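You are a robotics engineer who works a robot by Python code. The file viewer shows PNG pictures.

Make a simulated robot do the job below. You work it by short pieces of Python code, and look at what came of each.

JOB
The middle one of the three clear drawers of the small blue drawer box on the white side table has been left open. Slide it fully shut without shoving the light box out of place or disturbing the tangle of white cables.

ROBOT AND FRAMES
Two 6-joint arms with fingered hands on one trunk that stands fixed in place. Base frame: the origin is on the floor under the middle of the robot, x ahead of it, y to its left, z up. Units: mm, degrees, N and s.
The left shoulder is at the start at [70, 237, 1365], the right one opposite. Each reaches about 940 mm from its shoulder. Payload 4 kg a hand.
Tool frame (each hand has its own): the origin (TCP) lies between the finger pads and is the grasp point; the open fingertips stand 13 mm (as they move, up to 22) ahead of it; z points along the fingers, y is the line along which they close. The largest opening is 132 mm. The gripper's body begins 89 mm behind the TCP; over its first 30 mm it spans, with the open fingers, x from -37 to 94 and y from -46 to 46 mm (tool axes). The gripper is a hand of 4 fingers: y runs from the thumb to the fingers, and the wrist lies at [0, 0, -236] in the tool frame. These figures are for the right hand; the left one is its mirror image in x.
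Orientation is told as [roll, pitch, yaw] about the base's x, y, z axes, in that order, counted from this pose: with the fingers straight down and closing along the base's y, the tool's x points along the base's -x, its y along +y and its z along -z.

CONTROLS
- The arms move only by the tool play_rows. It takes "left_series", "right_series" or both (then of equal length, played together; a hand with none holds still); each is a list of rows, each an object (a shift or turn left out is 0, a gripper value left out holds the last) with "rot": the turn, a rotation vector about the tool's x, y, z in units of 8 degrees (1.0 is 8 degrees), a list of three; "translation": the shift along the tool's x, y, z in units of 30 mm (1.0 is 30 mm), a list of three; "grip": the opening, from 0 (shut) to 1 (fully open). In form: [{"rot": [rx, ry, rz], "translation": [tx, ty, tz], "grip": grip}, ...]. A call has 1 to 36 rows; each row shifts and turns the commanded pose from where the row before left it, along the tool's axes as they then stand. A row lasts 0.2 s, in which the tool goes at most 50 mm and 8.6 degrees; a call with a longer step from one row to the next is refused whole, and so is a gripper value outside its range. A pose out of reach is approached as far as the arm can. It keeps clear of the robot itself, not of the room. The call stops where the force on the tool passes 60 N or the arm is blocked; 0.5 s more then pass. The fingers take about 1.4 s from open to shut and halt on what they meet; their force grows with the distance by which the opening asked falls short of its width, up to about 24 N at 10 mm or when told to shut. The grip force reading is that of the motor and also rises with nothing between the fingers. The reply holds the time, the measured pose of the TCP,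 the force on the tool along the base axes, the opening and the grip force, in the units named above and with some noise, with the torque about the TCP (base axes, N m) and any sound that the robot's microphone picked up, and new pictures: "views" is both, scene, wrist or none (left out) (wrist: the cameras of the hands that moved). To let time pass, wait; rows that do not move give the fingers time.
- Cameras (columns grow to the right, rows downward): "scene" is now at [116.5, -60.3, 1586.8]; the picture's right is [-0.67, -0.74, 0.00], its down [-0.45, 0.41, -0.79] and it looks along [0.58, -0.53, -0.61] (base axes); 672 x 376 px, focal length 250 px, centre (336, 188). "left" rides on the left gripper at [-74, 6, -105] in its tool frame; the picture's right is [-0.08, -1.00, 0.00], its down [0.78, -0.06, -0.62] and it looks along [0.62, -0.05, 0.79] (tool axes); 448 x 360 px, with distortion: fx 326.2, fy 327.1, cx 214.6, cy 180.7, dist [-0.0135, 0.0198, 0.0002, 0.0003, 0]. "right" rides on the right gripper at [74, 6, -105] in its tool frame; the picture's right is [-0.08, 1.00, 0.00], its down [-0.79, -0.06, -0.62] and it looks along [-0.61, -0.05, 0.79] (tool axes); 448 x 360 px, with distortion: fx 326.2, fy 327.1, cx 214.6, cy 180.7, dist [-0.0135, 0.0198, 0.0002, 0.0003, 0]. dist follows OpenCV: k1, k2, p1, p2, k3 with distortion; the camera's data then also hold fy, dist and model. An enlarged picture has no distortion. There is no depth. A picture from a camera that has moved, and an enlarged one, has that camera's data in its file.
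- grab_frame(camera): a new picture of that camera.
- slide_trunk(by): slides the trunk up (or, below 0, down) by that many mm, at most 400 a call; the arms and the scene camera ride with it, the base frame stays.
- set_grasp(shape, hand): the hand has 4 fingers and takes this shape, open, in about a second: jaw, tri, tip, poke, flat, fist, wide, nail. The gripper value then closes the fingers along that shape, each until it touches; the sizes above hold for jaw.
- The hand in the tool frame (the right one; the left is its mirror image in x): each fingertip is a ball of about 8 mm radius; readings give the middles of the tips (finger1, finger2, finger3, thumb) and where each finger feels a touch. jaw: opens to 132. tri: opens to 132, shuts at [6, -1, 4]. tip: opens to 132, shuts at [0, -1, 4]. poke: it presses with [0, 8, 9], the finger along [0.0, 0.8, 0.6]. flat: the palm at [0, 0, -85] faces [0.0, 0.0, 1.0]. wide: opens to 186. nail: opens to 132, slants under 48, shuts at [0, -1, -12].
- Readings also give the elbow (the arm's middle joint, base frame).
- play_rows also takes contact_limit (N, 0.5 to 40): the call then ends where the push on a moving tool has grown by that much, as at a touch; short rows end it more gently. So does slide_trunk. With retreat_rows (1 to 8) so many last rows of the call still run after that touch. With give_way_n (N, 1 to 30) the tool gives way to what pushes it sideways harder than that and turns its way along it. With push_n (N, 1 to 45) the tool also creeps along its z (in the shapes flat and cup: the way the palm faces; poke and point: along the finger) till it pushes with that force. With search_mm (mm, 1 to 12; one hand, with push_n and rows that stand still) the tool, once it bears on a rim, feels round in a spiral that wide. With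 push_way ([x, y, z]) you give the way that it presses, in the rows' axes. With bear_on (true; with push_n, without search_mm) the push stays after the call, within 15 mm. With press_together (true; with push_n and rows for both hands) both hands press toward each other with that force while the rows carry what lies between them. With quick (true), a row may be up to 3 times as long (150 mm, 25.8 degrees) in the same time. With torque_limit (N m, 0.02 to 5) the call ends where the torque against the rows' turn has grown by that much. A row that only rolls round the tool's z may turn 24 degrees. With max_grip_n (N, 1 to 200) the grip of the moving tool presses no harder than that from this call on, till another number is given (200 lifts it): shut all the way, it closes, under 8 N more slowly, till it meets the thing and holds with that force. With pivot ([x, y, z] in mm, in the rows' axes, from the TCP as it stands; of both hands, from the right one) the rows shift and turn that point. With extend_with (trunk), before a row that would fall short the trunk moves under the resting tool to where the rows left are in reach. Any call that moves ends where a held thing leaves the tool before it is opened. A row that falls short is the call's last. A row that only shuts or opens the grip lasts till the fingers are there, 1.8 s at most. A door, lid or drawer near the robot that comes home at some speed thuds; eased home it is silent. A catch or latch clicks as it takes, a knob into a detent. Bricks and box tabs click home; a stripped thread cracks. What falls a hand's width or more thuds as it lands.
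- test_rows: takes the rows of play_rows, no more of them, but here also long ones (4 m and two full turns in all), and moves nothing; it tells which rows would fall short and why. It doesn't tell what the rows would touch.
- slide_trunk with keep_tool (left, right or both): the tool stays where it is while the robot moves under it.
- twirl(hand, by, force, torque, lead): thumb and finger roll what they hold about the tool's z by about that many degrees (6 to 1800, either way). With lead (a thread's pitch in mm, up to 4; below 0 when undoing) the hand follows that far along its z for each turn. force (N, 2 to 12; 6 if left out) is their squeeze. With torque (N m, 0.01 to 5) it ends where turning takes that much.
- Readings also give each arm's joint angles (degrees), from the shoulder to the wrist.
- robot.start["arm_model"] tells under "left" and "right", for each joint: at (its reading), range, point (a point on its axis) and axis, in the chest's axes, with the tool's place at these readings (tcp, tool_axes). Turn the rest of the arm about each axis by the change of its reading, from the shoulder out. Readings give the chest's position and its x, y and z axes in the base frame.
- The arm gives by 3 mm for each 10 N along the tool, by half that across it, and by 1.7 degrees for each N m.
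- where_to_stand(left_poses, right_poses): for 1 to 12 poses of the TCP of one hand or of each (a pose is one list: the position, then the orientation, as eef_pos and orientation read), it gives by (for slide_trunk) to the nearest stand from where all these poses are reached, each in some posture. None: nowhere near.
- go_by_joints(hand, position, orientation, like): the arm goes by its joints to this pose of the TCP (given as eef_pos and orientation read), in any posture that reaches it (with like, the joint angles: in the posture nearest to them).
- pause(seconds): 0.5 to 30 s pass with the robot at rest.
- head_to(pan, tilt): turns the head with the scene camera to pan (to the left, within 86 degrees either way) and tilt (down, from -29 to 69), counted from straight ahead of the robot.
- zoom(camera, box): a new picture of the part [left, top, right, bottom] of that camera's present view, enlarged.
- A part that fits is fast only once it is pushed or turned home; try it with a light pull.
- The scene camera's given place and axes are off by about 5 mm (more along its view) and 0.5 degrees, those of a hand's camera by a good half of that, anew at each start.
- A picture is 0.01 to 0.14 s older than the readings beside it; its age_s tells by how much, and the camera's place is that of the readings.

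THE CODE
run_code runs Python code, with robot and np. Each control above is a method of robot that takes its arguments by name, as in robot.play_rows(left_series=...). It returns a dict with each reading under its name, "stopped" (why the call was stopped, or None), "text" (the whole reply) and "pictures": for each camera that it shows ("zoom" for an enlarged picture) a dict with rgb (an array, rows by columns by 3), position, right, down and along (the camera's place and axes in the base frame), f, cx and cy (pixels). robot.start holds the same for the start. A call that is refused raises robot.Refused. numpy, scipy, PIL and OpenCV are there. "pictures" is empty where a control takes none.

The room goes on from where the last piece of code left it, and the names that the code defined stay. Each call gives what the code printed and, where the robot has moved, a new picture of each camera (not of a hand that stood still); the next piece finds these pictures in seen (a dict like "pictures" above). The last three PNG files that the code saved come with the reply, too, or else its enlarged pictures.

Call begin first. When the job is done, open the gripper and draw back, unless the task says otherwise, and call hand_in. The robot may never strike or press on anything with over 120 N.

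Request:
begin()

```text
The code runs in /workdir/runs/start0.
t: 0.0
left_eef_pos: [699.0, 235.6, 933.0]
left_orientation: [-0.1, 0.0, 0.1]
left_force: [-0.6, 0.4, -0.3]
left_ft_torque: [0.04, 0.01, 0.01]
left_gripper_width: 131.7
left_gripper_force: 0.0
left_shape: jaw
left_fingertips: [[-23.0, 73.7, 5.5], [0.4, 73.7, 4.5], [23.0, 74.4, 5.1], [0.8, -75.8, 3.8]]
left_joint angles: [47.8, 0.0, 0.0, 51.4, 0.0, -99.2, 90.0]
left_elbow: [359.2, 240.2, 1146.0]
right_eef_pos: [388.0, -550.7, 934.7]
right_orientation: [0.0, 0.0, -0.2]
right_force: [-0.1, 0.9, 0.3]
right_ft_torque: [0.0, -0.02, 0.04]
right_gripper_width: 131.7
right_gripper_force: 0.1
right_shape: jaw
right_fingertips: [[22.7, 73.3, 5.2], [-0.1, 73.4, 4.8], [-23.2, 73.7, 5.1], [0.4, -75.5, 4.4]]
right_joint angles: [-31.1, 89.6, 0.0, 103.0, 82.0, -59.9, -75.0]
right_elbow: [94.8, -596.5, 1345.8]
trunk travel left (down, up): [-847.0, 93.0]
chest position: [0.9, 0.4, 1364.3]
chest axes: [[1.0, -0.0005, -0.0003], [0.0005, 1.0, 0.0001], [0.0003, -0.0001, 1.0]]
head pan, tilt: [-42.3, 37.8]
at 0 s; pictures: scene, right, left
```

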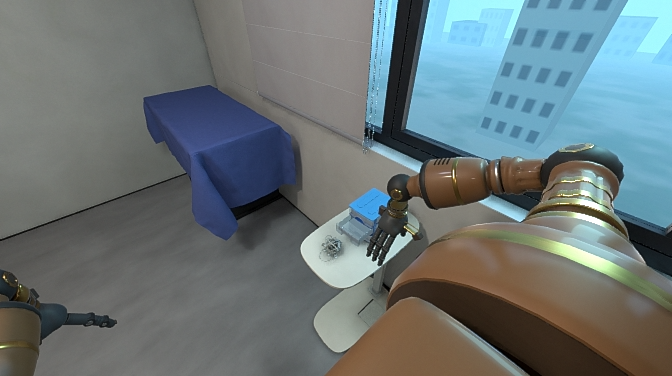

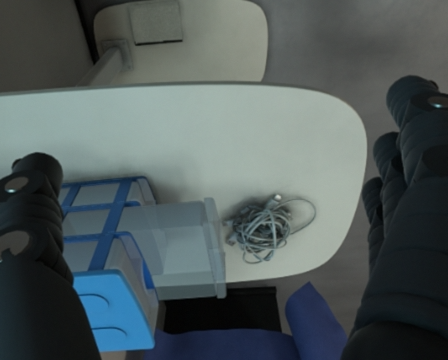

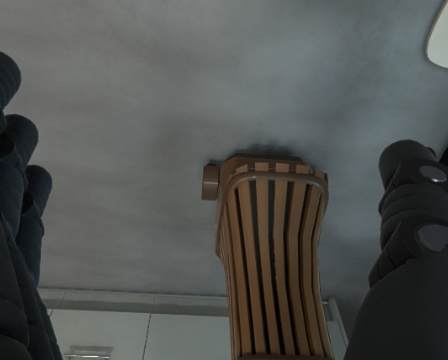

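```python
import json
from PIL import Image
print(robot.start.keys())
for k,p in robot.start['pictures'].items():
    print(k,{a:(np.round(b,3).tolist() if a not in('rgb','model') else None) for a,b in p.items() if a!='rgb'})
print(robot.start['arm_model'])
z1=robot.zoom(camera='scene',box=[290,170,430,300])
z2=robot.zoom(camera='right',box=[40,150,340,360])
Image.fromarray(z1['pictures']['zoom']['rgb']).save('z1.png')
Image.fromarray(z2['pictures']['zoom']['rgb']).save('z2.png')
print(z1['text'])
```

```text
dict_keys(['stopped', 'text', 't', 'left_eef_pos', 'left_orientation', 'left_force', 'left_ft_torque', 'left_gripper_width', 'left_gripper_force', 'left_shape', 'left_fingertips', 'left_joint angles', 'left_elbow', 'right_eef_pos', 'right_orientation', 'right_force', 'right_ft_torque', 'right_gripper_width', 'right_gripper_force', 'right_shape', 'right_fingertips', 'right_joint angles', 'right_elbow', 'trunk travel left (down, up)', 'chest position', 'chest axes', 'head pan, tilt', 'pictures', 'arm_model'])
scene {'position': [116.5, -60.3, 1586.8], 'right': [-0.674, -0.739, 0.0], 'down': [-0.453, 0.413, -0.79], 'along': [0.584, -0.532, -0.613], 'f': 250.1, 'cx': 336.0, 'cy': 188.0, 'age_s': 0.114}
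right {'position': [312.1, -542.3, 1039.7], 'right': [0.078, 0.997, 0.001], 'down': [0.784, -0.062, 0.617], 'along': [0.616, -0.047, -0.787], 'f': 326.2, 'cx': 214.6, 'cy': 180.7, 'fy': 327.1, 'dist': [-0.014, 0.02, 0.0, 0.0, 0.0], 'model': None, 'age_s': 0.125}
left {'position': [772.0, 242.8, 1039.3], 'right': [0.078, -0.997, 0.0], 'down': [-0.784, -0.061, 0.618], 'along': [-0.616, -0.048, -0.787], 'f': 326.2, 'cx': 214.6, 'cy': 180.7, 'fy': 327.1, 'dist': [-0.014, 0.02, 0.0, 0.0, 0.0], 'model': None, 'age_s': 0.12}
{'left': {'at': [47.83, -0.01, 0.0, 51.39, -0.02, -99.22, 89.98], 'range': [[-66.0, 170.0], [-23.0, 147.0], [0.0, 0.0], [2.0, 144.0], [-164.0, 164.0], [-115.0, 115.0], [-172.0, 172.0]], 'point': [[69.6, 163.9, 0.3], [69.6, 236.8, 0.3], [149.3, 236.8, -71.9], [356.3, 236.8, -217.1], [469.2, 236.8, -230.4], [698.4, 236.8, -193.1], [698.5, 236.8, -248.1]], 'axis': [[0.0, -1.0, 0.0001], [0.6711, 0.0001, 0.7414], [0.0, 0.0, 0.0], [-0.0001, -1.0, 0.0002], [-0.987, 0.0001, -0.1605], [0.0, -1.0, -0.0001], [-0.0003, -0.0001, 1.0]], 'slides': [False, False, False, False, False, False, False], 'tcp': [698.5, 236.8, -429.5], 'tool_axes': [[-1.0, 0.0003, -0.0003], [0.0003, 1.0, 0.0001], [0.0003, 0.0001, -1.0]]}, 'right': {'at': [-31.07, 89.65, 0.0, 102.95, 81.98, -59.88, -74.96], 'range': [[-66.0, 170.0], [-23.0, 147.0], [0.0, 0.0], [2.0, 144.0], [-164.0, 164.0], [-115.0, 115.0], [-172.0, 172.0]], 'point': [[69.6, -163.6, 0.3], [69.6, -236.6, 0.3], [69.2, -344.1, -0.3], [95.2, -595.0, -17.7], [192.5, -601.0, -76.3], [386.6, -548.9, -192.8], [386.6, -548.9, -247.8]], 'axis': [[0.0, -1.0, 0.0001], [-0.8567, 0.0, 0.5159], [0.0, 0.0, 0.0], [0.5159, -0.0061, 0.8566], [0.8356, 0.2241, -0.5016], [0.259, -0.9659, 0.0], [0.0003, 0.0001, -1.0]], 'slides': [False, False, False, False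, False, False, False], 'tcp': [386.6, -548.9, -429.2], 'tool_axes': [[-1.0, 0.0004, -0.0003], [0.0004, 1.0, 0.0001], [0.0003, 0.0001, -1.0]]}}
2.89 times; it has an f, cx and cy of its own
at 0 s; pictures: z1.png, z2.png
```

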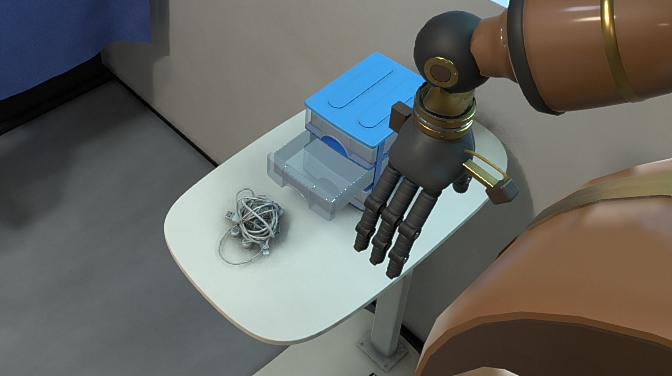

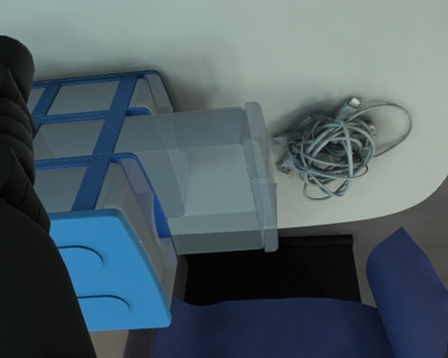

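```python
import cv2
def ray(p,u,v):
    if p.get('dist') is not None and np.any(np.array(p['dist'])!=0):
        K=np.array([[p['f'],0,p['cx']],[0,p.get('fy',p['f']),p['cy']],[0,0,1.]])
        x,y=cv2.undistortPoints(np.array([[[u,v]]],float),K,np.array(p['dist'],float))[0,0]
    else:
        x=(u-p['cx'])/p['f'];y=(v-p['cy'])/p.get('fy',p['f'])
    d=np.array(p['along'])+x*np.array(p['right'])+y*np.array(p['down'])
    return np.array(p['position'],float),d/np.linalg.norm(d)
def tri(*obs):
    A=np.zeros((3,3));b=np.zeros(3);R=[]
    for p,u,v in obs:
        o,d=ray(p,u,v);M=np.eye(3)-np.outer(d,d);A+=M;b+=M@o;R.append((o,M))
    X=np.linalg.solve(A,b)
    return np.round(X,1),[round(float(np.linalg.norm(M@(X-o))),1) for o,M in R]
def onz(p,u,v,z):
    o,d=ray(p,u,v);return np.round(o+d*(z-o[2])/d[2],1)
def proj(p,X):
    q=np.array(X,float)-np.array(p['position'])
    z=q@np.array(p['along'])
    return np.array([p['cx']+p['f']*(q@np.array(p['right']))/z,p['cy']+p.get('fy',p['f'])*(q@np.array(p['down']))/z])
S=z1['pictures']['zoom'];W=z2['pictures']['zoom']
print({k:v for k,v in S.items() if k!='rgb'});print({k:v for k,v in W.items() if k!='rgb'})
print('top far front',tri((S,305,101),(W,170,324)))
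print('top near front',tri((S,372,146),(W,120,211)))
print('drawer far top',tri((S,270,153),(W,276,249)))
print('drawer near top',tri((S,332,200),(W,263,170)))
print('drawer near bot',tri((S,330,219),(W,254,103)))
print('cable',tri((S,255,220),(W,330,155)))
z3=robot.zoom(camera='scene',box=[325,185,395,255])
Image.fromarray(z3['pictures']['zoom']['rgb']).resize((1344,752),Image.LANCZOS).save('z3.png')
Image.fromarray(W['rgb']).resize((1344,1080),Image.LANCZOS).save('z2.png')
```

```text
{'position': array([ 116.5,  -60.3, 1586.8]), 'right': array([-6.737e-01, -7.390e-01,  2.000e-04]), 'down': array([-0.4534,  0.4131, -0.7898]), 'along': array([ 0.5836, -0.5321, -0.6134]), 'f': 723.3, 'cx': 266.6, 'cy': 52.1, 'age_s': 0.114}
{'position': array([ 312.1, -542.3, 1039.7]), 'right': array([0.0778, 0.9969, 0.0011]), 'down': array([ 0.7842, -0.0619,  0.6173]), 'along': array([ 0.6156, -0.0472, -0.7867]), 'f': 486.2, 'cx': 260.8, 'cy': 77.2, 'age_s': 0.125}
top far front (array([ 668.4, -638.6,  872.9]), [2.8, 2.8])
top near front (array([ 543.2, -645.3,  866.7]), [3.7, 3.7])
drawer far top (array([ 657.6, -559.4,  824.3]), [4.3, 4.3])
drawer near top (array([ 531.3, -556.3,  844.6]), [3.3, 3.3])
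drawer near bot (array([ 538.6, -565.4,  782.6]), [2.3, 2.3])
cable (array([ 630.8, -506.5,  748.6]), [0.3, 0.3])
at 0 s; pictures: z3.png, z2.png
```

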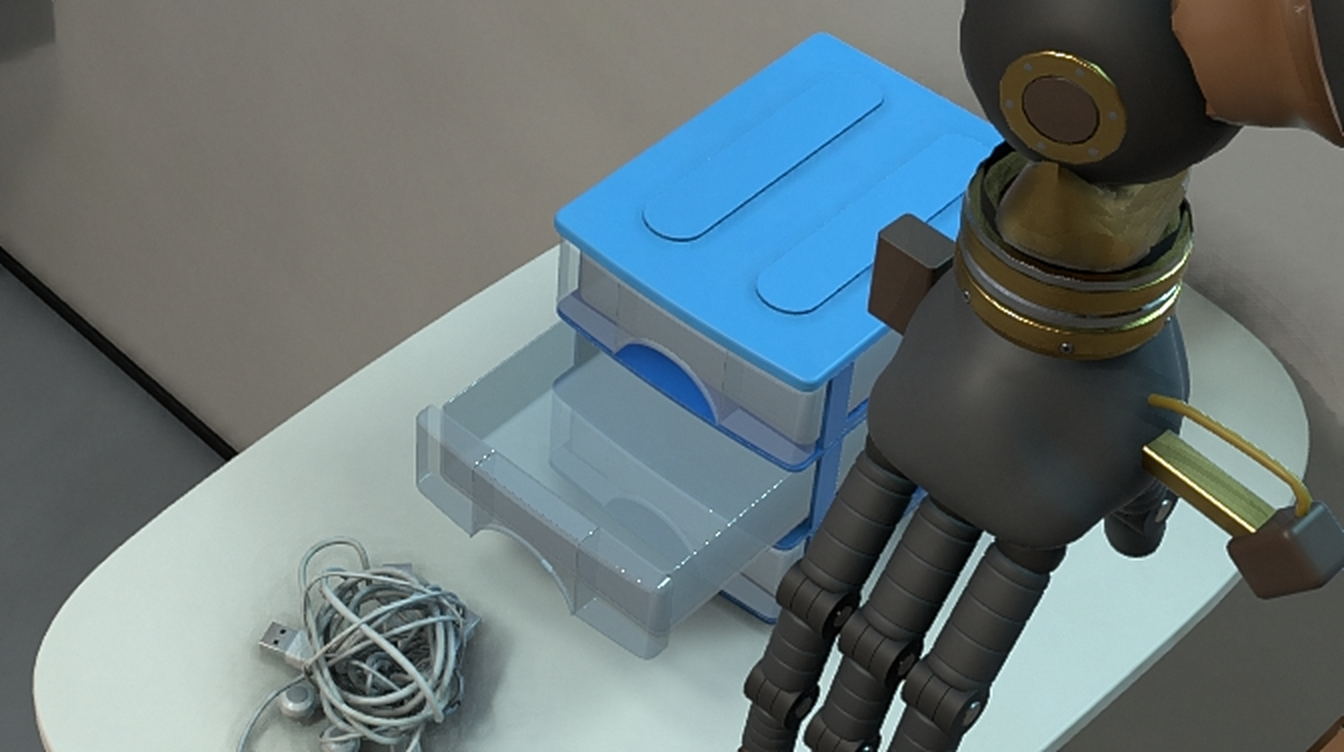

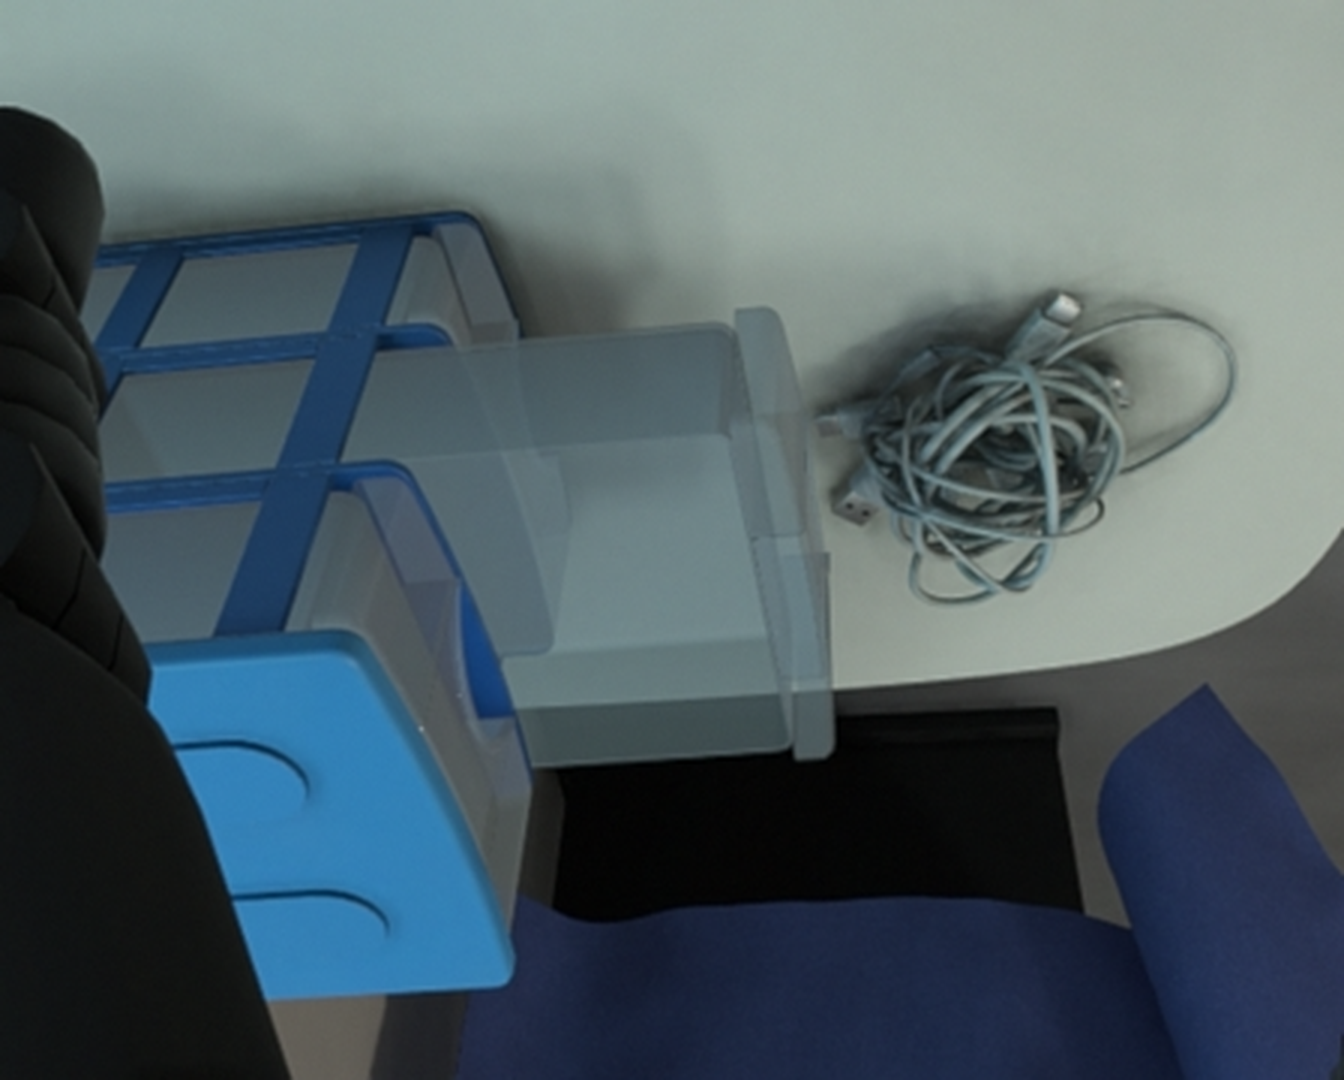

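```python
from scipy.spatial.transform import Rotation as Rot
R0=np.diag([-1.,1,-1])
def RofO(o): return Rot.from_euler('xyz',o,degrees=True).as_matrix()@R0
def OofR(R): return Rot.from_matrix(R@R0.T).as_euler('xyz',degrees=True)
last=robot.start
def rows_to(p0,Ra,p1,Rb,step=25,astep=6,grip=None,n=None):
    p0=np.array(p0,float);p1=np.array(p1,float)
    rv=Rot.from_matrix(Ra.T@Rb).as_rotvec()
    if n is None: n=max(1,int(np.ceil(max(np.linalg.norm(p1-p0)/step,np.degrees(np.linalg.norm(rv))/astep))))
    rows=[];R=Ra.copy()
    for i in range(n):
        r={'translation':(R.T@(p1-p0)/n/30).tolist(),'rot':(np.degrees(rv)/n/8).tolist()}
        if grip is not None:r['grip']=grip
        rows.append(r);R=R@Rot.from_rotvec(rv/n).as_matrix()
    return rows
def show(r):
    print('t',r['t'],'stop',r['stopped'],'pos',r['right_eef_pos'],'ori',r['right_orientation'],'F',r['right_force'],'T',r['right_ft_torque'],'w',r['right_gripper_width'],'J',r['right_joint angles'],'el',r['right_elbow'])
def move(p,o=None,step=25,astep=6,grip=None,test=False,**kw):
    global last
    Ra=RofO(last['right_orientation']);Rb=Ra if o is None else RofO(o)
    rows=rows_to(last['right_eef_pos'],Ra,p,Rb,step,astep,grip)
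    if test:
        print(robot.test_rows(right_series=rows)['text']);return
    last=robot.play_rows(right_series=rows,**kw);show(last);return last
def save(p,name,s=2):
    im=Image.fromarray(p['rgb']);im.resize((im.width*s,im.height*s),Image.LANCZOS).save(name)
move([388,-550,990],[0,0,0])
move([480,-600,1000],[0,0,0])
A=robot.grab_frame(camera='right')['pictures']['right'];save(A,'a.png',3)
move([560,-560,1000],[0,0,0])
B=robot.grab_frame(camera='right')['pictures']['right'];save(B,'b.png',3)
```

```text
t 0.6 stop None pos [388.3, -550.9, 935.2] ori [0.0, 0.1, -0.1] F [0.3, -1.4, 0.3] T [0.03, 0.01, 0.0] w 131.7 J [-31.7, 90.5, 0.0, 102.9, 82.6, -59.1, -74.9] el [98.9, -593.4, 1351.2]
t 3.0 stop None pos [475.4, -600.8, 1004.6] ori [0.0, 0.0, -0.2] F [0.3, -0.7, -0.4] T [-0.02, 0.0, 0.0] w 131.7 J [12.3, 60.3, 0.0, 85.1, 59.5, -99.9, -94.2] el [137.0, -549.4, 1196.4]
t 4.8 stop None pos [561.8, -556.7, 994.8] ori [0.0, 0.0, 0.4] F [0.1, -0.4, 0.0] T [-0.02, 0.01, 0.01] w 131.7 J [31.9, 40.7, 0.0, 72.4, 35.6, -108.0, -102.4] el [240.4, -470.7, 1151.9]
at 5 s; pictures: scene, right, a.png, b.png
```

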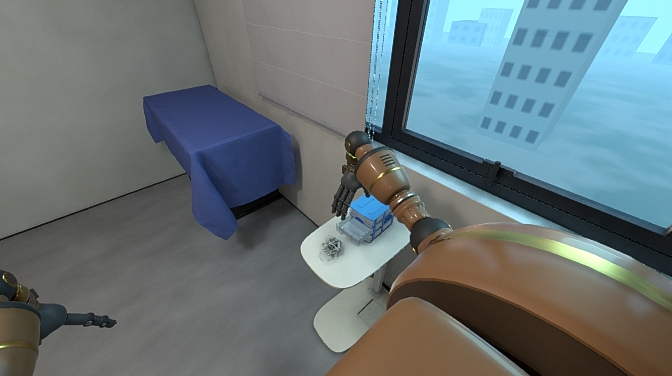

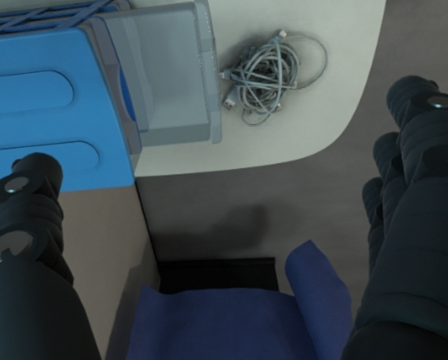

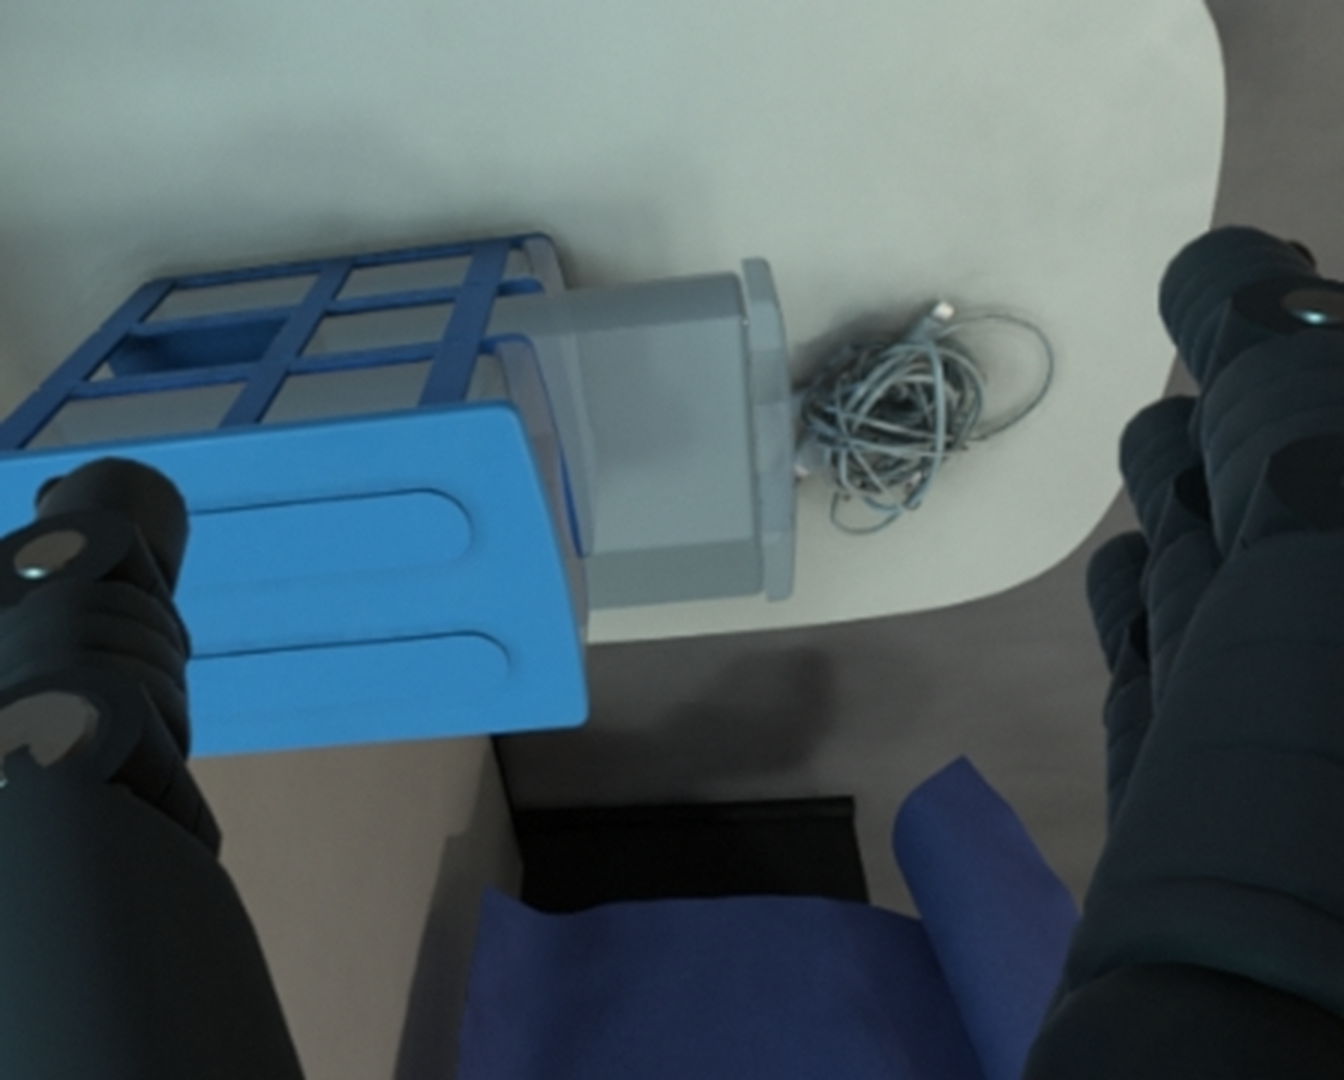

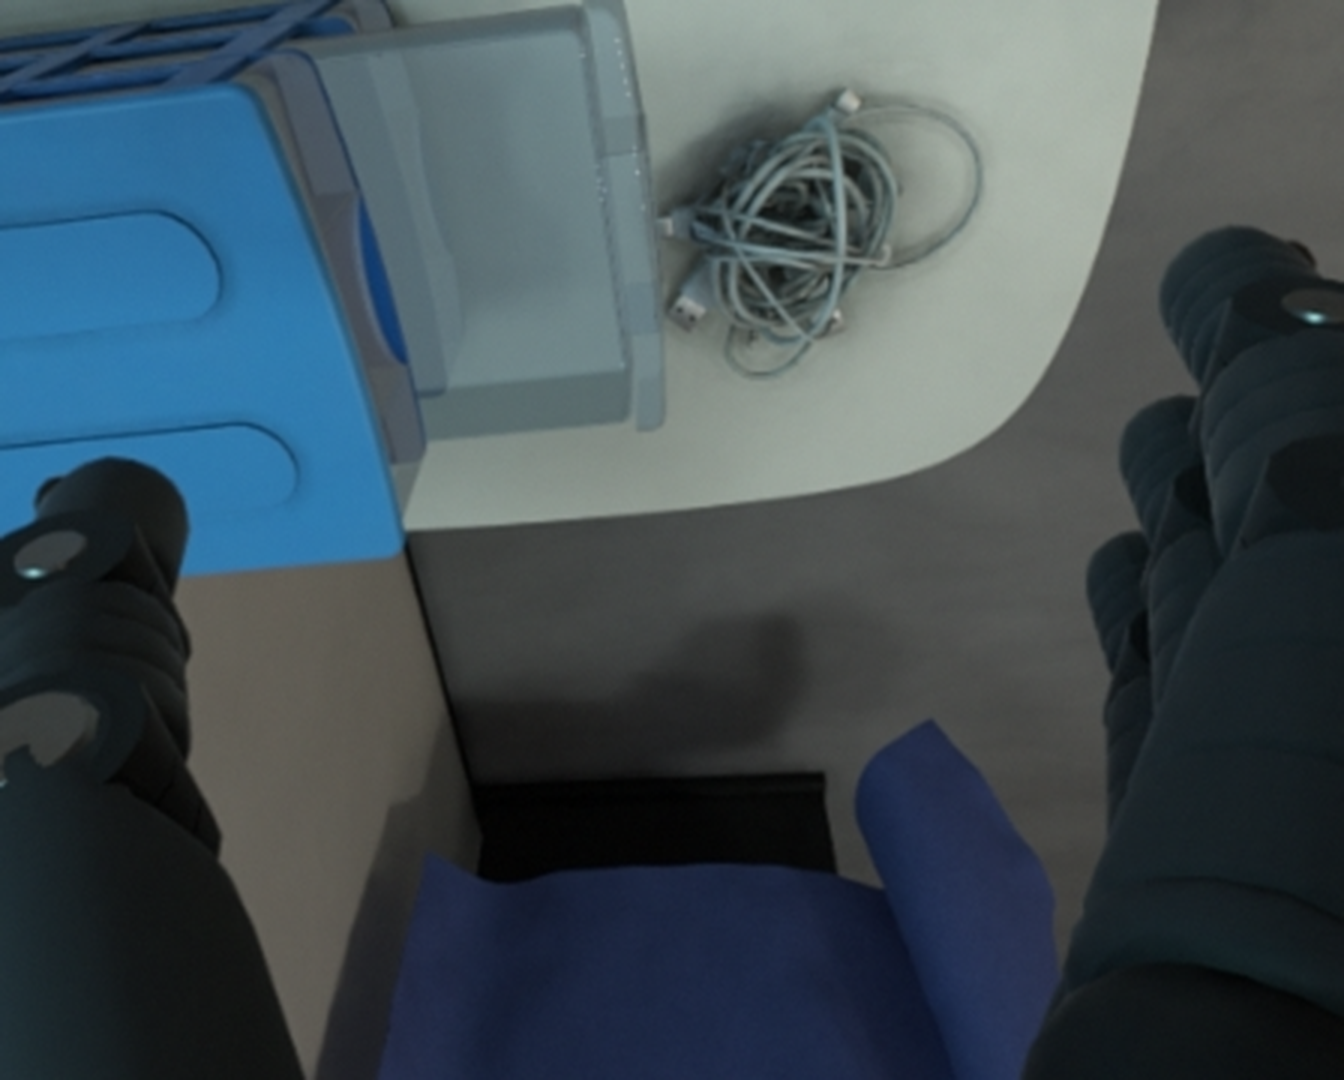

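```python
print(last['text'])
def a(u,v):return (A,(u+.5)/3-.5,(v+.5)/3-.5)
def b(u,v):return (B,(u+.5)/3-.5,(v+.5)/3-.5)
def w(u,v):return (W,(u+.5)/3-.5,(v+.5)/3-.5)
Z3=z3['pictures']['zoom']
def s(u,v):return (Z3,(u+.5)/2-.5,(v+.5)/2-.5)
print('top far front',tri(a(585,722),b(402,553),w(510,984)),tri(a(585,722),b(402,553),w(510,984),s(556,220)))
print('top near front',tri(a(510,405),b(245,88),w(355,635)),tri(a(510,405),b(245,88),w(355,635),s(812,385)))
print('drawer far top',tri(a(790,598),b(663,427),w(833,756)),tri(a(790,598),b(663,427),w(833,756),s(418,412)))
print('drawer near bot',tri(a(765,260),w(775,310)),tri(a(765,260),w(775,310),s(652,658)))
print('usb',tri(a(942,310),b(848,100),w(1063,305)))
print('usb2',tri(a(803,465),b(685,315),w(852,505),s(275,638)))
print('base near front',tri(a(548,236),w(472,215)))
print('shelf near front',tri(a(525,338),b(308,55),w(400,465)))
print('shelf2 near front',tri(a(540,282),b(350,20),w(443,328)))
print('loop',tri(a(1052,365),b(981,175),w(1235,365)))
r=robot.pause(seconds=1);show(r);last=r
```

```text
t: 4.8
left_eef_pos: [700.6, 236.3, 933.7]
left_orientation: [-0.1, 0.1, 0.1]
left_force: [0.2, 0.6, 0.0]
left_ft_torque: [0.0, 0.01, 0.0]
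left_gripper_width: 131.7
left_gripper_force: 0.0
left_shape: jaw
left_fingertips: [[-23.0, 73.7, 5.5], [0.4, 73.7, 4.5], [23.0, 74.4, 5.1], [0.8, -75.8, 3.8]]
left_joint angles: [48.0, 0.1, 0.0, 51.0, 0.0, -99.1, 90.0]
left_elbow: [359.1, 234.9, 1145.9]
right_eef_pos: [561.8, -556.7, 994.8]
right_orientation: [0.0, 0.0, 0.4]
right_force: [0.1, -0.4, 0.0]
right_ft_torque: [-0.02, 0.01, 0.01]
right_gripper_width: 131.7
right_gripper_force: 0.1
right_shape: jaw
right_fingertips: [[22.7, 73.3, 5.2], [-0.1, 73.4, 4.8], [-23.2, 73.7, 5.1], [0.4, -75.5, 4.4]]
right_joint angles: [31.9, 40.7, 0.0, 72.4, 35.6, -108.0, -102.4]
right_elbow: [240.4, -470.7, 1151.9]
right joints allow a turn about the tool's z of: [270.0, -70.0]
trunk travel left (down, up): [-847.0, 93.0]
chest position: [1.1, 0.3, 1364.2]
chest axes: [[1.0, -0.0008, -0.0008], [0.0008, 1.0, 0.0], [0.0008, 0.0, 1.0]]
head pan, tilt: [-42.3, 37.8]
top far front (array([ 660. , -634.8,  877. ]), [0.9, 0.6, 0.5]) (array([ 663.1, -635.6,  875.5]), [1.8, 1.1, 0.5, 2.5])
top near front (array([ 535.2, -642. ,  869.9]), [0.1, 1.3, 1.2]) (array([ 535.3, -641.9,  872.3]), [1.4, 0.8, 2.7, 4.1])
drawer far top (array([ 655.4, -556.9,  823.5]), [0.9, 0.9, 1.1]) (array([ 657.2, -557.2,  823.8]), [2.4, 1.3, 1.5, 4.4])
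drawer near bot (array([ 534.5, -562. ,  784. ]), [0.7, 0.7]) (array([ 534.3, -562.3,  786.4]), [1.2, 1.6, 2.2])
usb (array([ 581.1, -486.3,  735.8]), [0.4, 0.9, 0.6])
usb2 (array([ 701. , -537.2,  677.8]), [9.4, 17.5, 19.3, 18.8])
base near front (array([ 538.2, -642. ,  734.9]), [0.2, 0.2])
shelf near front (array([ 537.8, -642.6,  823.7]), [0.3, 0.3, 0.2])
shelf2 near front (array([ 537.5, -641.5,  780.4]), [0.1, 0.6, 0.5])
loop (array([ 612.1, -434.9,  731.4]), [0.1, 0.7, 0.6])
t 5.8 stop None pos [561.4, -556.6, 994.9] ori [0.0, -0.1, 0.4] F [0.0, 0.6, 0.0] T [0.03, 0.0, -0.02] w 131.7 J [31.3, 41.3, 0.0, 73.0, 36.3, -107.9, -101.9] el [237.2, -473.8, 1149.6]
at 6 s; pictures: scene
```

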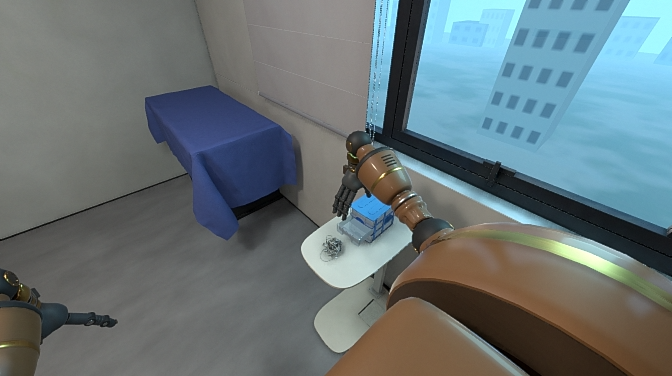

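```python
last=robot.set_grasp(shape='poke',hand='right');print(last['text'])
z=robot.zoom(camera='scene',box=[290,130,410,250]);save(z['pictures']['zoom'],'a.png',2)
for o in [[-45,0,3],[-60,0,3],[-90,0,3],[0,0,183],[20,0,183],[0,0,-177],[0,-50,93],[0,50,-87],[0,-60,93]]:
    R=RofO(o)
    try:
        r=robot.where_to_stand(right_poses=[[595,-540,812]+o,[598,-640,812]+o])
        print(o,'x',R[:,0].round(2),'y',R[:,1].round(2),'z',R[:,2].round(2),'finger',(R@[0,.8,.6]).round(2),r['text'][:200])
    except Exception as e: print(o,e)
```

```text
t: 7.4
left_eef_pos: [697.9, 236.3, 933.2]
left_orientation: [-0.1, 0.0, 0.1]
left_force: [0.3, -0.3, -0.1]
left_ft_torque: [0.0, 0.0, 0.01]
left_gripper_width: 131.7
left_gripper_force: 0.0
left_shape: jaw
left_fingertips: [[-23.0, 73.7, 5.5], [0.4, 73.7, 4.5], [23.0, 74.4, 5.1], [0.8, -75.8, 3.8]]
left_joint angles: [47.8, 0.0, 0.0, 51.3, 0.0, -99.2, 90.0]
left_elbow: [352.7, 236.4, 1146.9]
right_eef_pos: [559.4, -557.8, 995.0]
right_orientation: [0.0, -0.1, 0.4]
right_force: [0.0, -0.5, -0.1]
right_ft_torque: [0.02, 0.0, -0.02]
right_gripper_width: 0.0
right_gripper_force: 0.1
right_shape: poke
right_fingertips: [[23.2, 8.7, -29.1], [0.0, 9.4, -32.0], [-23.0, 8.3, -29.0], [0.2, 5.6, 3.5]]
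right_joint angles: [31.5, 41.0, 0.0, 72.8, 36.0, -108.0, -102.2]
right_elbow: [236.8, -472.4, 1150.9]
trunk travel left (down, up): [-847.0, 93.0]
chest position: [-0.2, 0.3, 1364.5]
chest axes: [[1.0, 0.0004, -0.0001], [-0.0004, 1.0, 0.0001], [0.0001, -0.0001, 1.0]]
head pan, tilt: [-42.3, 37.8]
[-45, 0, 3] x [-1.   -0.05 -0.  ] y [-0.04  0.71 -0.71] z [ 0.04 -0.71 -0.71] finger [-0.01  0.14 -0.99] by: -300.0
[-60, 0, 3] x [-1.   -0.05  0.  ] y [-0.03  0.5  -0.87] z [ 0.05 -0.86 -0.5 ] finger [ 0.01 -0.12 -0.99] by: -300.0
[-90, 0, 3] x [-1.   -0.05  0.  ] y [-0.  0. -1.] z [ 0.05 -1.   -0.  ] finger [ 0.03 -0.6  -0.8 ] by: -400.0
[0, 0, 183] x [1.   0.05 0.  ] y [ 0.05 -1.    0.  ] z [ 0.  0. -1.] finger [ 0.04 -0.8  -0.6 ] by: -300.0
[20, 0, 183] x [ 1.    0.05 -0.  ] y [ 0.05 -0.94  0.34] z [ 0.02 -0.34 -0.94] finger [ 0.05 -0.96 -0.29] by: -200.0
[0, 0, -177] x [1.   0.05 0.  ] y [ 0.05 -1.    0.  ] z [ 0.  0. -1.] finger [ 0.04 -0.8  -0.6 ] by: -300.0
[0, -50, 93] x [ 0.03 -0.64 -0.77] y [-1.   -0.05 -0.  ] z [-0.04  0.76 -0.64] finger [-0.82  0.42 -0.39] by: None
[0, 50, -87] x [-0.03  0.64  0.77] y [1.   0.05 0.  ] z [-0.04  0.76 -0.64] finger [ 0.77  0.5  -0.39] by: None
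[0, -60, 93] x [ 0.03 -0.5  -0.87] y [-1.   -0.05  0.  ] z [-0.05  0.86 -0.5 ] finger [-0.83  0.48 -0.3 ] by: None
at 7 s; pictures: scene, right, a.png
```

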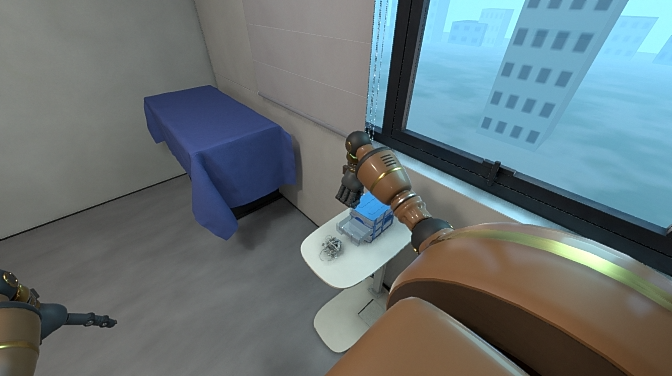

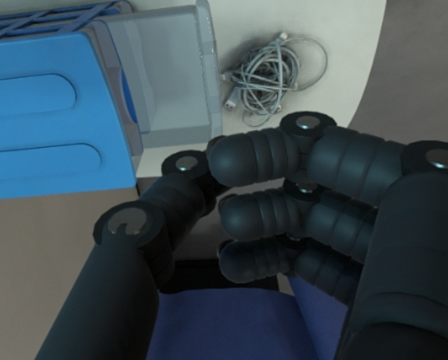

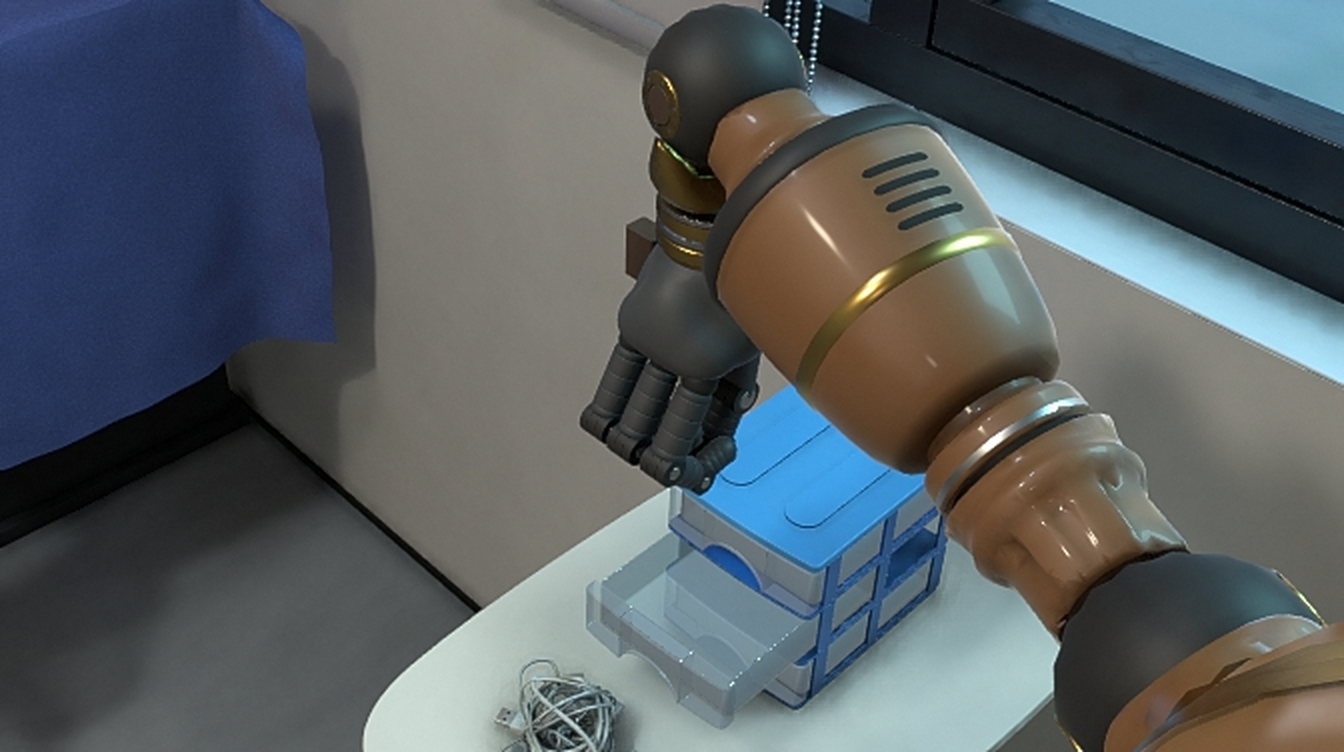

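```python
from scipy.optimize import least_squares
M=robot.start['arm_model']['right']
def fk(q,chest):
    T=np.eye(4);pts=[]
    for i in range(7):
        ax=np.array(M['axis'][i]);p=np.array(M['point'][i])
        pts.append((T@np.r_[p,1])[:3]+chest)
        if np.linalg.norm(ax)<.5:continue
        R=Rot.from_rotvec(ax/np.linalg.norm(ax)*np.radians(q[i]-M['at'][i])).as_matrix()
        Ti=np.eye(4);Ti[:3,:3]=R;Ti[:3,3]=p-R@p;T=T@Ti
    return (T@np.r_[M['tcp'],1])[:3]+chest,T[:3,:3]@np.array(M['tool_axes']).T,pts
print(fk(last['right_joint angles'],np.array(last['chest position']))[:2])
idx=[0,1,3,4,5,6];lo=np.array(M['range'])[idx,0];hi=np.array(M['range'])[idx,1]
def ik(p,R,chest,q0):
    def f(x):
        q=np.zeros(7);q[idx]=x;P,RR,_=fk(q,chest)
        return np.r_[P-p,200*Rot.from_matrix(RR.T@R).as_rotvec()]
    s=least_squares(f,np.clip(np.array(q0)[idx],lo+.1,hi-.1),bounds=(lo,hi));q=np.zeros(7);q[idx]=s.x
    return q,np.linalg.norm(s.fun)
def Rpush(down,yaw,spin=0):
    d=np.radians(down);z=np.array([0,-np.cos(d),-np.sin(d)]);x=np.array([0,-np.sin(d),np.cos(d)])
    R=np.c_[x,np.cross(z,x),z]
    return Rot.from_euler('z',yaw,degrees=True).as_matrix()@R@Rot.from_euler('z',spin,degrees=True).as_matrix()
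for down,yaw in [(30,3),(30,15),(35,10)]:
  R=Rpush(down,yaw);print(down,yaw,OofR(R).round(1),robot.where_to_stand(right_poses=[[595,-530,812]+OofR(R).tolist(),[598,-640,812]+OofR(R).tolist(),[595,-520,920]+OofR(R).tolist()])['text'])
  for dz in [0,-100,-200,-300]:
    ch=np.array([0,0,1364.+dz])
    for p in [[595,-520,920],[595,-530,812],[598,-640,812]]:
        q,e=ik(np.array(p),R,ch,[20,20,0,60,60,-80,-60]);print(' ',dz,p,q.round(0),round(e,1),fk(q,ch)[2][3].round(0))
```

```text
(array([ 559.36470928, -557.37469307,  995.67794237]), array([[-9.99971670e-01, -7.54366120e-03,  3.77815885e-05],
       [-7.54370650e-03,  9.99971546e-01, -4.13331786e-04],
       [-3.47024657e-05, -4.13725052e-04, -9.99999964e-01]]))
30 3 [-0. 60. 93.] by: -300.0
  0 [595, -520, 920] [  28.    7.    0.   57.  -59.  -84. -172.] 34.2 [ 266. -280. 1066.]
  0 [595, -530, 812] [  30.    8.    0.   40.  -56.  -73. -167.] 0.0 [ 275. -286. 1073.]
  0 [598, -640, 812] [  45.   17.    0.   10.  -59.  -56. -158.] 1.1 [ 334. -338. 1142.]
  -100 [595, -520, 920] [  32.    7.    0.   63.  -64.  -92. -172.] 73.0 [ 285. -278.  979.]
  -100 [595, -530, 812] [  28.    8.    0.   56.  -58.  -83. -172.] 31.1 [ 266. -286.  967.]
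  -100 [598, -640, 812] [  34.   18.    0.   44.  -52.  -73. -172.] 27.7 [ 285. -346.  998.]
  -200 [595, -520, 920] [  41.    7.    0.   61.  -68.  -99. -172.] 109.9 [ 328. -277.  917.]
  -200 [595, -530, 812] [  32.    8.    0.   62.  -62.  -91. -172.] 69.9 [ 283. -285.  878.]
  -200 [598, -640, 812] [  35.   18.    0.   53.  -54.  -82. -172.] 65.4 [ 291. -350.  904.]
  -300 [595, -520, 920] [  11.   63.    0.  125.   18. -102. -172.] 134.8 [ 132. -557.  913.]
  -300 [595, -530, 812] [  40.    8.    0.   61.  -66.  -98. -172.] 107.0 [ 322. -284.  812.]
  -300 [598, -640, 812] [   7.   52.    0.  105.   -2.  -88. -172.] 105.2 [ 129. -518.  848.]
30 15 [  0.  60. 105.] by: -200.0
  0 [595, -520, 920] [  20.    7.    0.   66.  -63.  -74. -172.] 54.2 [ 218. -282. 1040.]
  0 [595, -530, 812] [  22.    9.    0.   51.  -58.  -65. -172.] 11.1 [ 229. -291. 1047.]
  0 [598, -640, 812] [  28.   18.    0.   38.  -52.  -54. -172.] 6.6 [ 255. -349. 1077.]
  -100 [595, -520, 920] [  20.    8.    0.   76.  -67.  -78. -172.] 92.5 [ 220. -283.  941.]
  -100 [595, -530, 812] [  20.    8.    0.   64.  -62.  -73. -172.] 51.0 [ 218. -289.  941.]
  -100 [598, -640, 812] [  23.   19.    0.   56.  -53.  -64. -172.] 46.7 [ 230. -356.  965.]
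  -200 [595, -520, 920] [  -3.   63.    0.  124.   11.  -86. -172.] 116.0 [  92. -555.  999.]
  -200 [595, -530, 812] [  20.    9.    0.   75.  -65.  -78. -172.] 89.2 [ 218. -292.  841.]
  -200 [598, -640, 812] [  18.   23.    0.   73.  -51.  -70. -172.] 82.2 [ 203. -376.  861.]
  -300 [595, -520, 920] [   2.   78.    0.  127.   23.  -89. -172.] 113.1 [ 103. -588.  994.]
  -300 [595, -530, 812] [  -4.   62.    0.  122.    9.  -85. -172.] 113.5 [  91. -553.  895.]
  -300 [598, -640, 812] [  -5.   69.    0.  110.   10.  -77. -172.] 90.2 [  89. -572.  935.]
35 10 [  0.  55. 100.] by: -300.0
  0 [595, -520, 920] [  24.    8.    0.   62.  -57.  -80. -172.] 56.6 [ 243. -284. 1053.]
  0 [595, -530, 812] [  26.    9.    0.   48.  -52.  -69. -172.] 14.2 [ 250. -293. 1058.]
  0 [598, -640, 812] [  34.   18.    0.   31.  -48.  -57. -172.] 10.1 [ 284. -349. 1098.]
  -100 [595, -520, 920] [  26.    8.    0.   71.  -60.  -86. -172.] 94.4 [ 254. -284.  959.]
  -100 [595, -530, 812] [  24.    9.    0.   61.  -56.  -78. -172.] 53.6 [ 243. -291.  954.]
  -100 [598, -640, 812] [  29.   19.    0.   50.  -49.  -69. -172.] 50.8 [ 260. -353.  982.]
  -200 [595, -520, 920] [   4.   55.    0.  121.   12.  -94. -172.] 117.4 [ 116. -532.  964.]
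  -200 [595, -530, 812] [  26.    9.    0.   71.  -59.  -85. -172.] 91.3 [ 250. -292.  858.]
  -200 [598, -640, 812] [  24.   22.    0.   69.  -46.  -76. -172.] 86.4 [ 235. -370.  874.]
  -300 [595, -520, 920] [   9.   71.    0.  126.   25.  -96. -172.] 119.3 [ 118. -575.  953.]
  -300 [595, -530, 812] [   4.   55.    0.  119.   11.  -93. -172.] 114.9 [ 114. -531.  862.]
  -300 [598, -640, 812] [   0.   65.    0.  109.   13.  -82. -172.] 95.2 [ 101. -562.  913.]
at 7 s; pictures: scene
```

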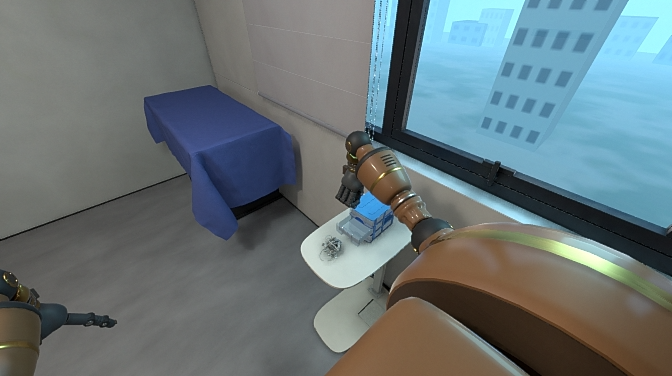

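```python
print('cable pts',tri(a(940,430),b(838,232),w(1050,490)),tri(a(940,447),b(840,262),w(1052,535)))
for down,yaw in [(32,3),(32,13)]:
  R=Rpush(down,yaw,-90);print(down,yaw,OofR(R).round(1),R.round(2).tolist(),robot.where_to_stand(right_poses=[[595,-530,812]+OofR(R).tolist(),[598,-640,812]+OofR(R).tolist(),[595,-520,920]+OofR(R).tolist()])['text'])
  for dz in [0,-100,-150,-200,-300]:
    ch=np.array([0,0,1364.+dz])
    for p in [[580,-520,995],[595,-520,920],[595,-530,812],[598,-640,812]]:
        q,e=ik(np.array(p),R,ch,[28,10,0,60,-60,-80,80]);print(' ',dz,p,q.round(0),round(e,1),fk(q,ch)[2][3].round(0))
```

```text
cable pts (array([ 613.3, -493.8,  774.5]), [1.2, 1.2, 0.3]) (array([ 618.3, -494.8,  784.1]), [2.5, 1.8, 1.0])
32 3 [  58.    0. -177.] [[1.0, 0.03, 0.04], [0.05, -0.53, -0.85], [0.0, 0.85, -0.53]] by: -400.0
  0 [580, -520, 995] [ 23.  11.   0.  84. -47. -95.  74.] 0.0 [ 234. -307. 1052.]
  0 [595, -520, 920] [ 24.   9.   0.  69. -49. -87.  84.] 0.0 [ 242. -295. 1054.]
  0 [595, -530, 812] [ 29.   8.   0.  42. -53. -73. 101.] 0.0 [ 271. -289. 1071.]
  0 [598, -640, 812] [ 41.  17.   0.  18. -54. -58. 106.] 0.0 [ 320. -342. 1128.]
  -100 [580, -520, 995] [  28.   13.    0.   93.  -48. -104.   62.] 0.0 [ 261. -317.  970.]
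  -100 [595, -520, 920] [ 26.  11.   0.  83. -48. -96.  71.] 0.0 [ 252. -306.  962.]
  -100 [595, -530, 812] [ 24.  10.   0.  67. -48. -85.  85.] 0.0 [ 243. -301.  956.]
  -100 [598, -640, 812] [ 28.  21.   0.  57. -39. -76.  85.] 0.0 [ 256. -364.  984.]
  -150 [580, -520, 995] [  32.   14.    0.   96.  -48. -108.   56.] 0.0 [ 281. -321.  935.]
  -150 [595, -520, 920] [  29.   12.    0.   88.  -48. -101.   66.] 0.0 [ 265. -311.  921.]
  -150 [595, -530, 812] [ 24.  11.   0.  75. -47. -90.  78.] 0.0 [ 243. -307.  907.]
  -150 [598, -640, 812] [ 28.  23.   0.  66. -37. -83.  79.] 0.0 [ 251. -375.  936.]
  -200 [580, -520, 995] [  37.   14.    0.   98.  -50. -111.   50.] 0.0 [ 303. -323.  904.]
  -200 [595, -520, 920] [  32.   13.    0.   91.  -48. -105.   60.] 0.0 [ 282. -314.  884.]
  -200 [595, -530, 812] [ 26.  12.   0.  82. -46. -95.  72.] 0.0 [ 250. -313.  863.]
  -200 [598, -640, 812] [ 28.  25.   0.  73. -35. -88.  74.] 0.0 [ 252. -385.  892.]
  -300 [580, -520, 995] [  48.   14.    0.   97.  -55. -115.   39.] 3.2 [ 349. -321.  854.]
  -300 [595, -520, 920] [  41.   13.    0.   94.  -51. -111.   49.] 0.0 [ 323. -319.  823.]
  -300 [595, -530, 812] [  31.   14.    0.   90.  -47. -104.   61.] 0.0 [ 278. -323.  784.]
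  -300 [598, -640, 812] [ 33.  28.   0.  82. -33. -98.  64.] 0.0 [ 269. -403.  815.]
32 13 [  58.    0. -167.] [[0.97, 0.12, 0.19], [0.22, -0.52, -0.83], [0.0, 0.85, -0.53]] by: -300.0
  0 [580, -520, 995] [ 17.  13.   0.  92. -42. -90.  68.] 0.0 [ 201. -320. 1040.]
  0 [595, -520, 920] [ 18.  11.   0.  78. -45. -80.  77.] 0.0 [ 207. -305. 1039.]
  0 [595, -530, 812] [ 21.  10.   0.  55. -51. -67.  92.] 0.0 [ 227. -297. 1046.]
  0 [598, -640, 812] [ 27.  19.   0.  41. -46. -56.  93.] 0.0 [ 254. -354. 1078.]
  -100 [580, -520, 995] [  23.   16.    0.  101.  -41. -100.   57.] 0.0 [ 232. -334.  959.]
  -100 [595, -520, 920] [ 20.  13.   0.  91. -42. -91.  65.] 0.0 [ 221. -319.  948.]
  -100 [595, -530, 812] [ 18.  12.   0.  76. -45. -79.  78.] 0.0 [ 208. -311.  941.]
  -100 [598, -640, 812] [ 21.  23.   0.  67. -34. -71.  78.] 0.0 [ 218. -379.  969.]
  -150 [580, -520, 995] [  27.   17.    0.  103.  -41. -105.   52.] 0.0 [ 254. -339.  923.]
  -150 [595, -520, 920] [ 23.  14.   0.  96. -42. -96.  60.] 0.0 [ 236. -325.  908.]
  -150 [595, -530, 812] [ 18.  13.   0.  84. -43. -85.  72.] 0.0 [ 210. -319.  893.]
  -150 [598, -640, 812] [ 21.  26.   0.  75. -31. -77.  73.] 0.0 [ 214. -392.  924.]
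  -200 [580, -520, 995] [  32.   17.    0.  105.  -42. -109.   46.] 0.0 [ 280. -342.  892.]
  -200 [595, -520, 920] [  27.   15.    0.   99.  -42. -101.   55.] 0.0 [ 255. -331.  870.]
  -200 [595, -530, 812] [ 20.  15.   0.  90. -41. -90.  66.] 0.0 [ 218. -327.  849.]
  -200 [598, -640, 812] [ 22.  28.   0.  81. -28. -83.  69.] 0.0 [ 217. -405.  882.]
  -300 [580, -520, 995] [  45.   17.    0.  105.  -45. -115.   35.] 0.0 [ 333. -341.  843.]
  -300 [595, -520, 920] [  37.   16.    0.  102.  -43. -109.   44.] 0.0 [ 302. -336.  808.]
  -300 [595, -530, 812] [  26.   17.    0.   98.  -40. -100.   56.] 0.0 [ 250. -340.  771.]
  -300 [598, -640, 812] [ 27.  32.   0.  90. -24. -94.  61.] 0.0 [ 236. -427.  808.]
at 7 s; pictures: scene
```

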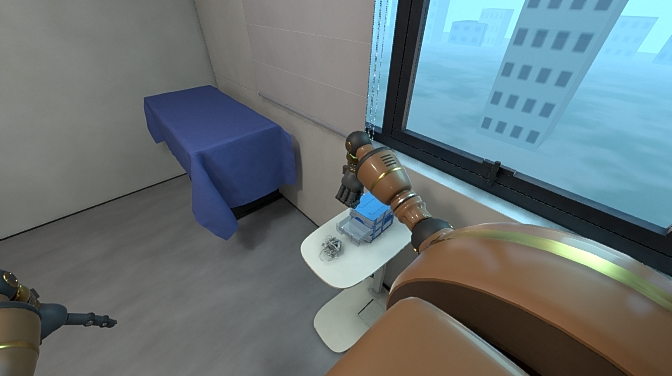

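```python
R1=Rpush(35,3,90);R2=Rpush(35,3,-90)
print(OofR(R1),OofR(R2))
rows=rows_to(last['right_eef_pos'],RofO(last['right_orientation']),[580,-540,980],R1,25,5)
rows2=[{'rot':[0,0,180/18/8]}]*18
t=robot.test_rows(right_series=rows+rows2);print(len(rows),t['text'])
```

```text
[-5.50000000e+01  1.27222187e-14  3.00000000e+00] [ 5.50000000e+01  1.27222187e-14 -1.77000000e+02]
12 every row is in reach
right fingertips at the last pose, as now bent (base frame): [[605.0, -520.0, 1005.0], [582.0, -519.0, 1007.0], [559.0, -522.0, 1005.0], [583.0, -545.0, 984.0]]
at 7 s; pictures: scene
```

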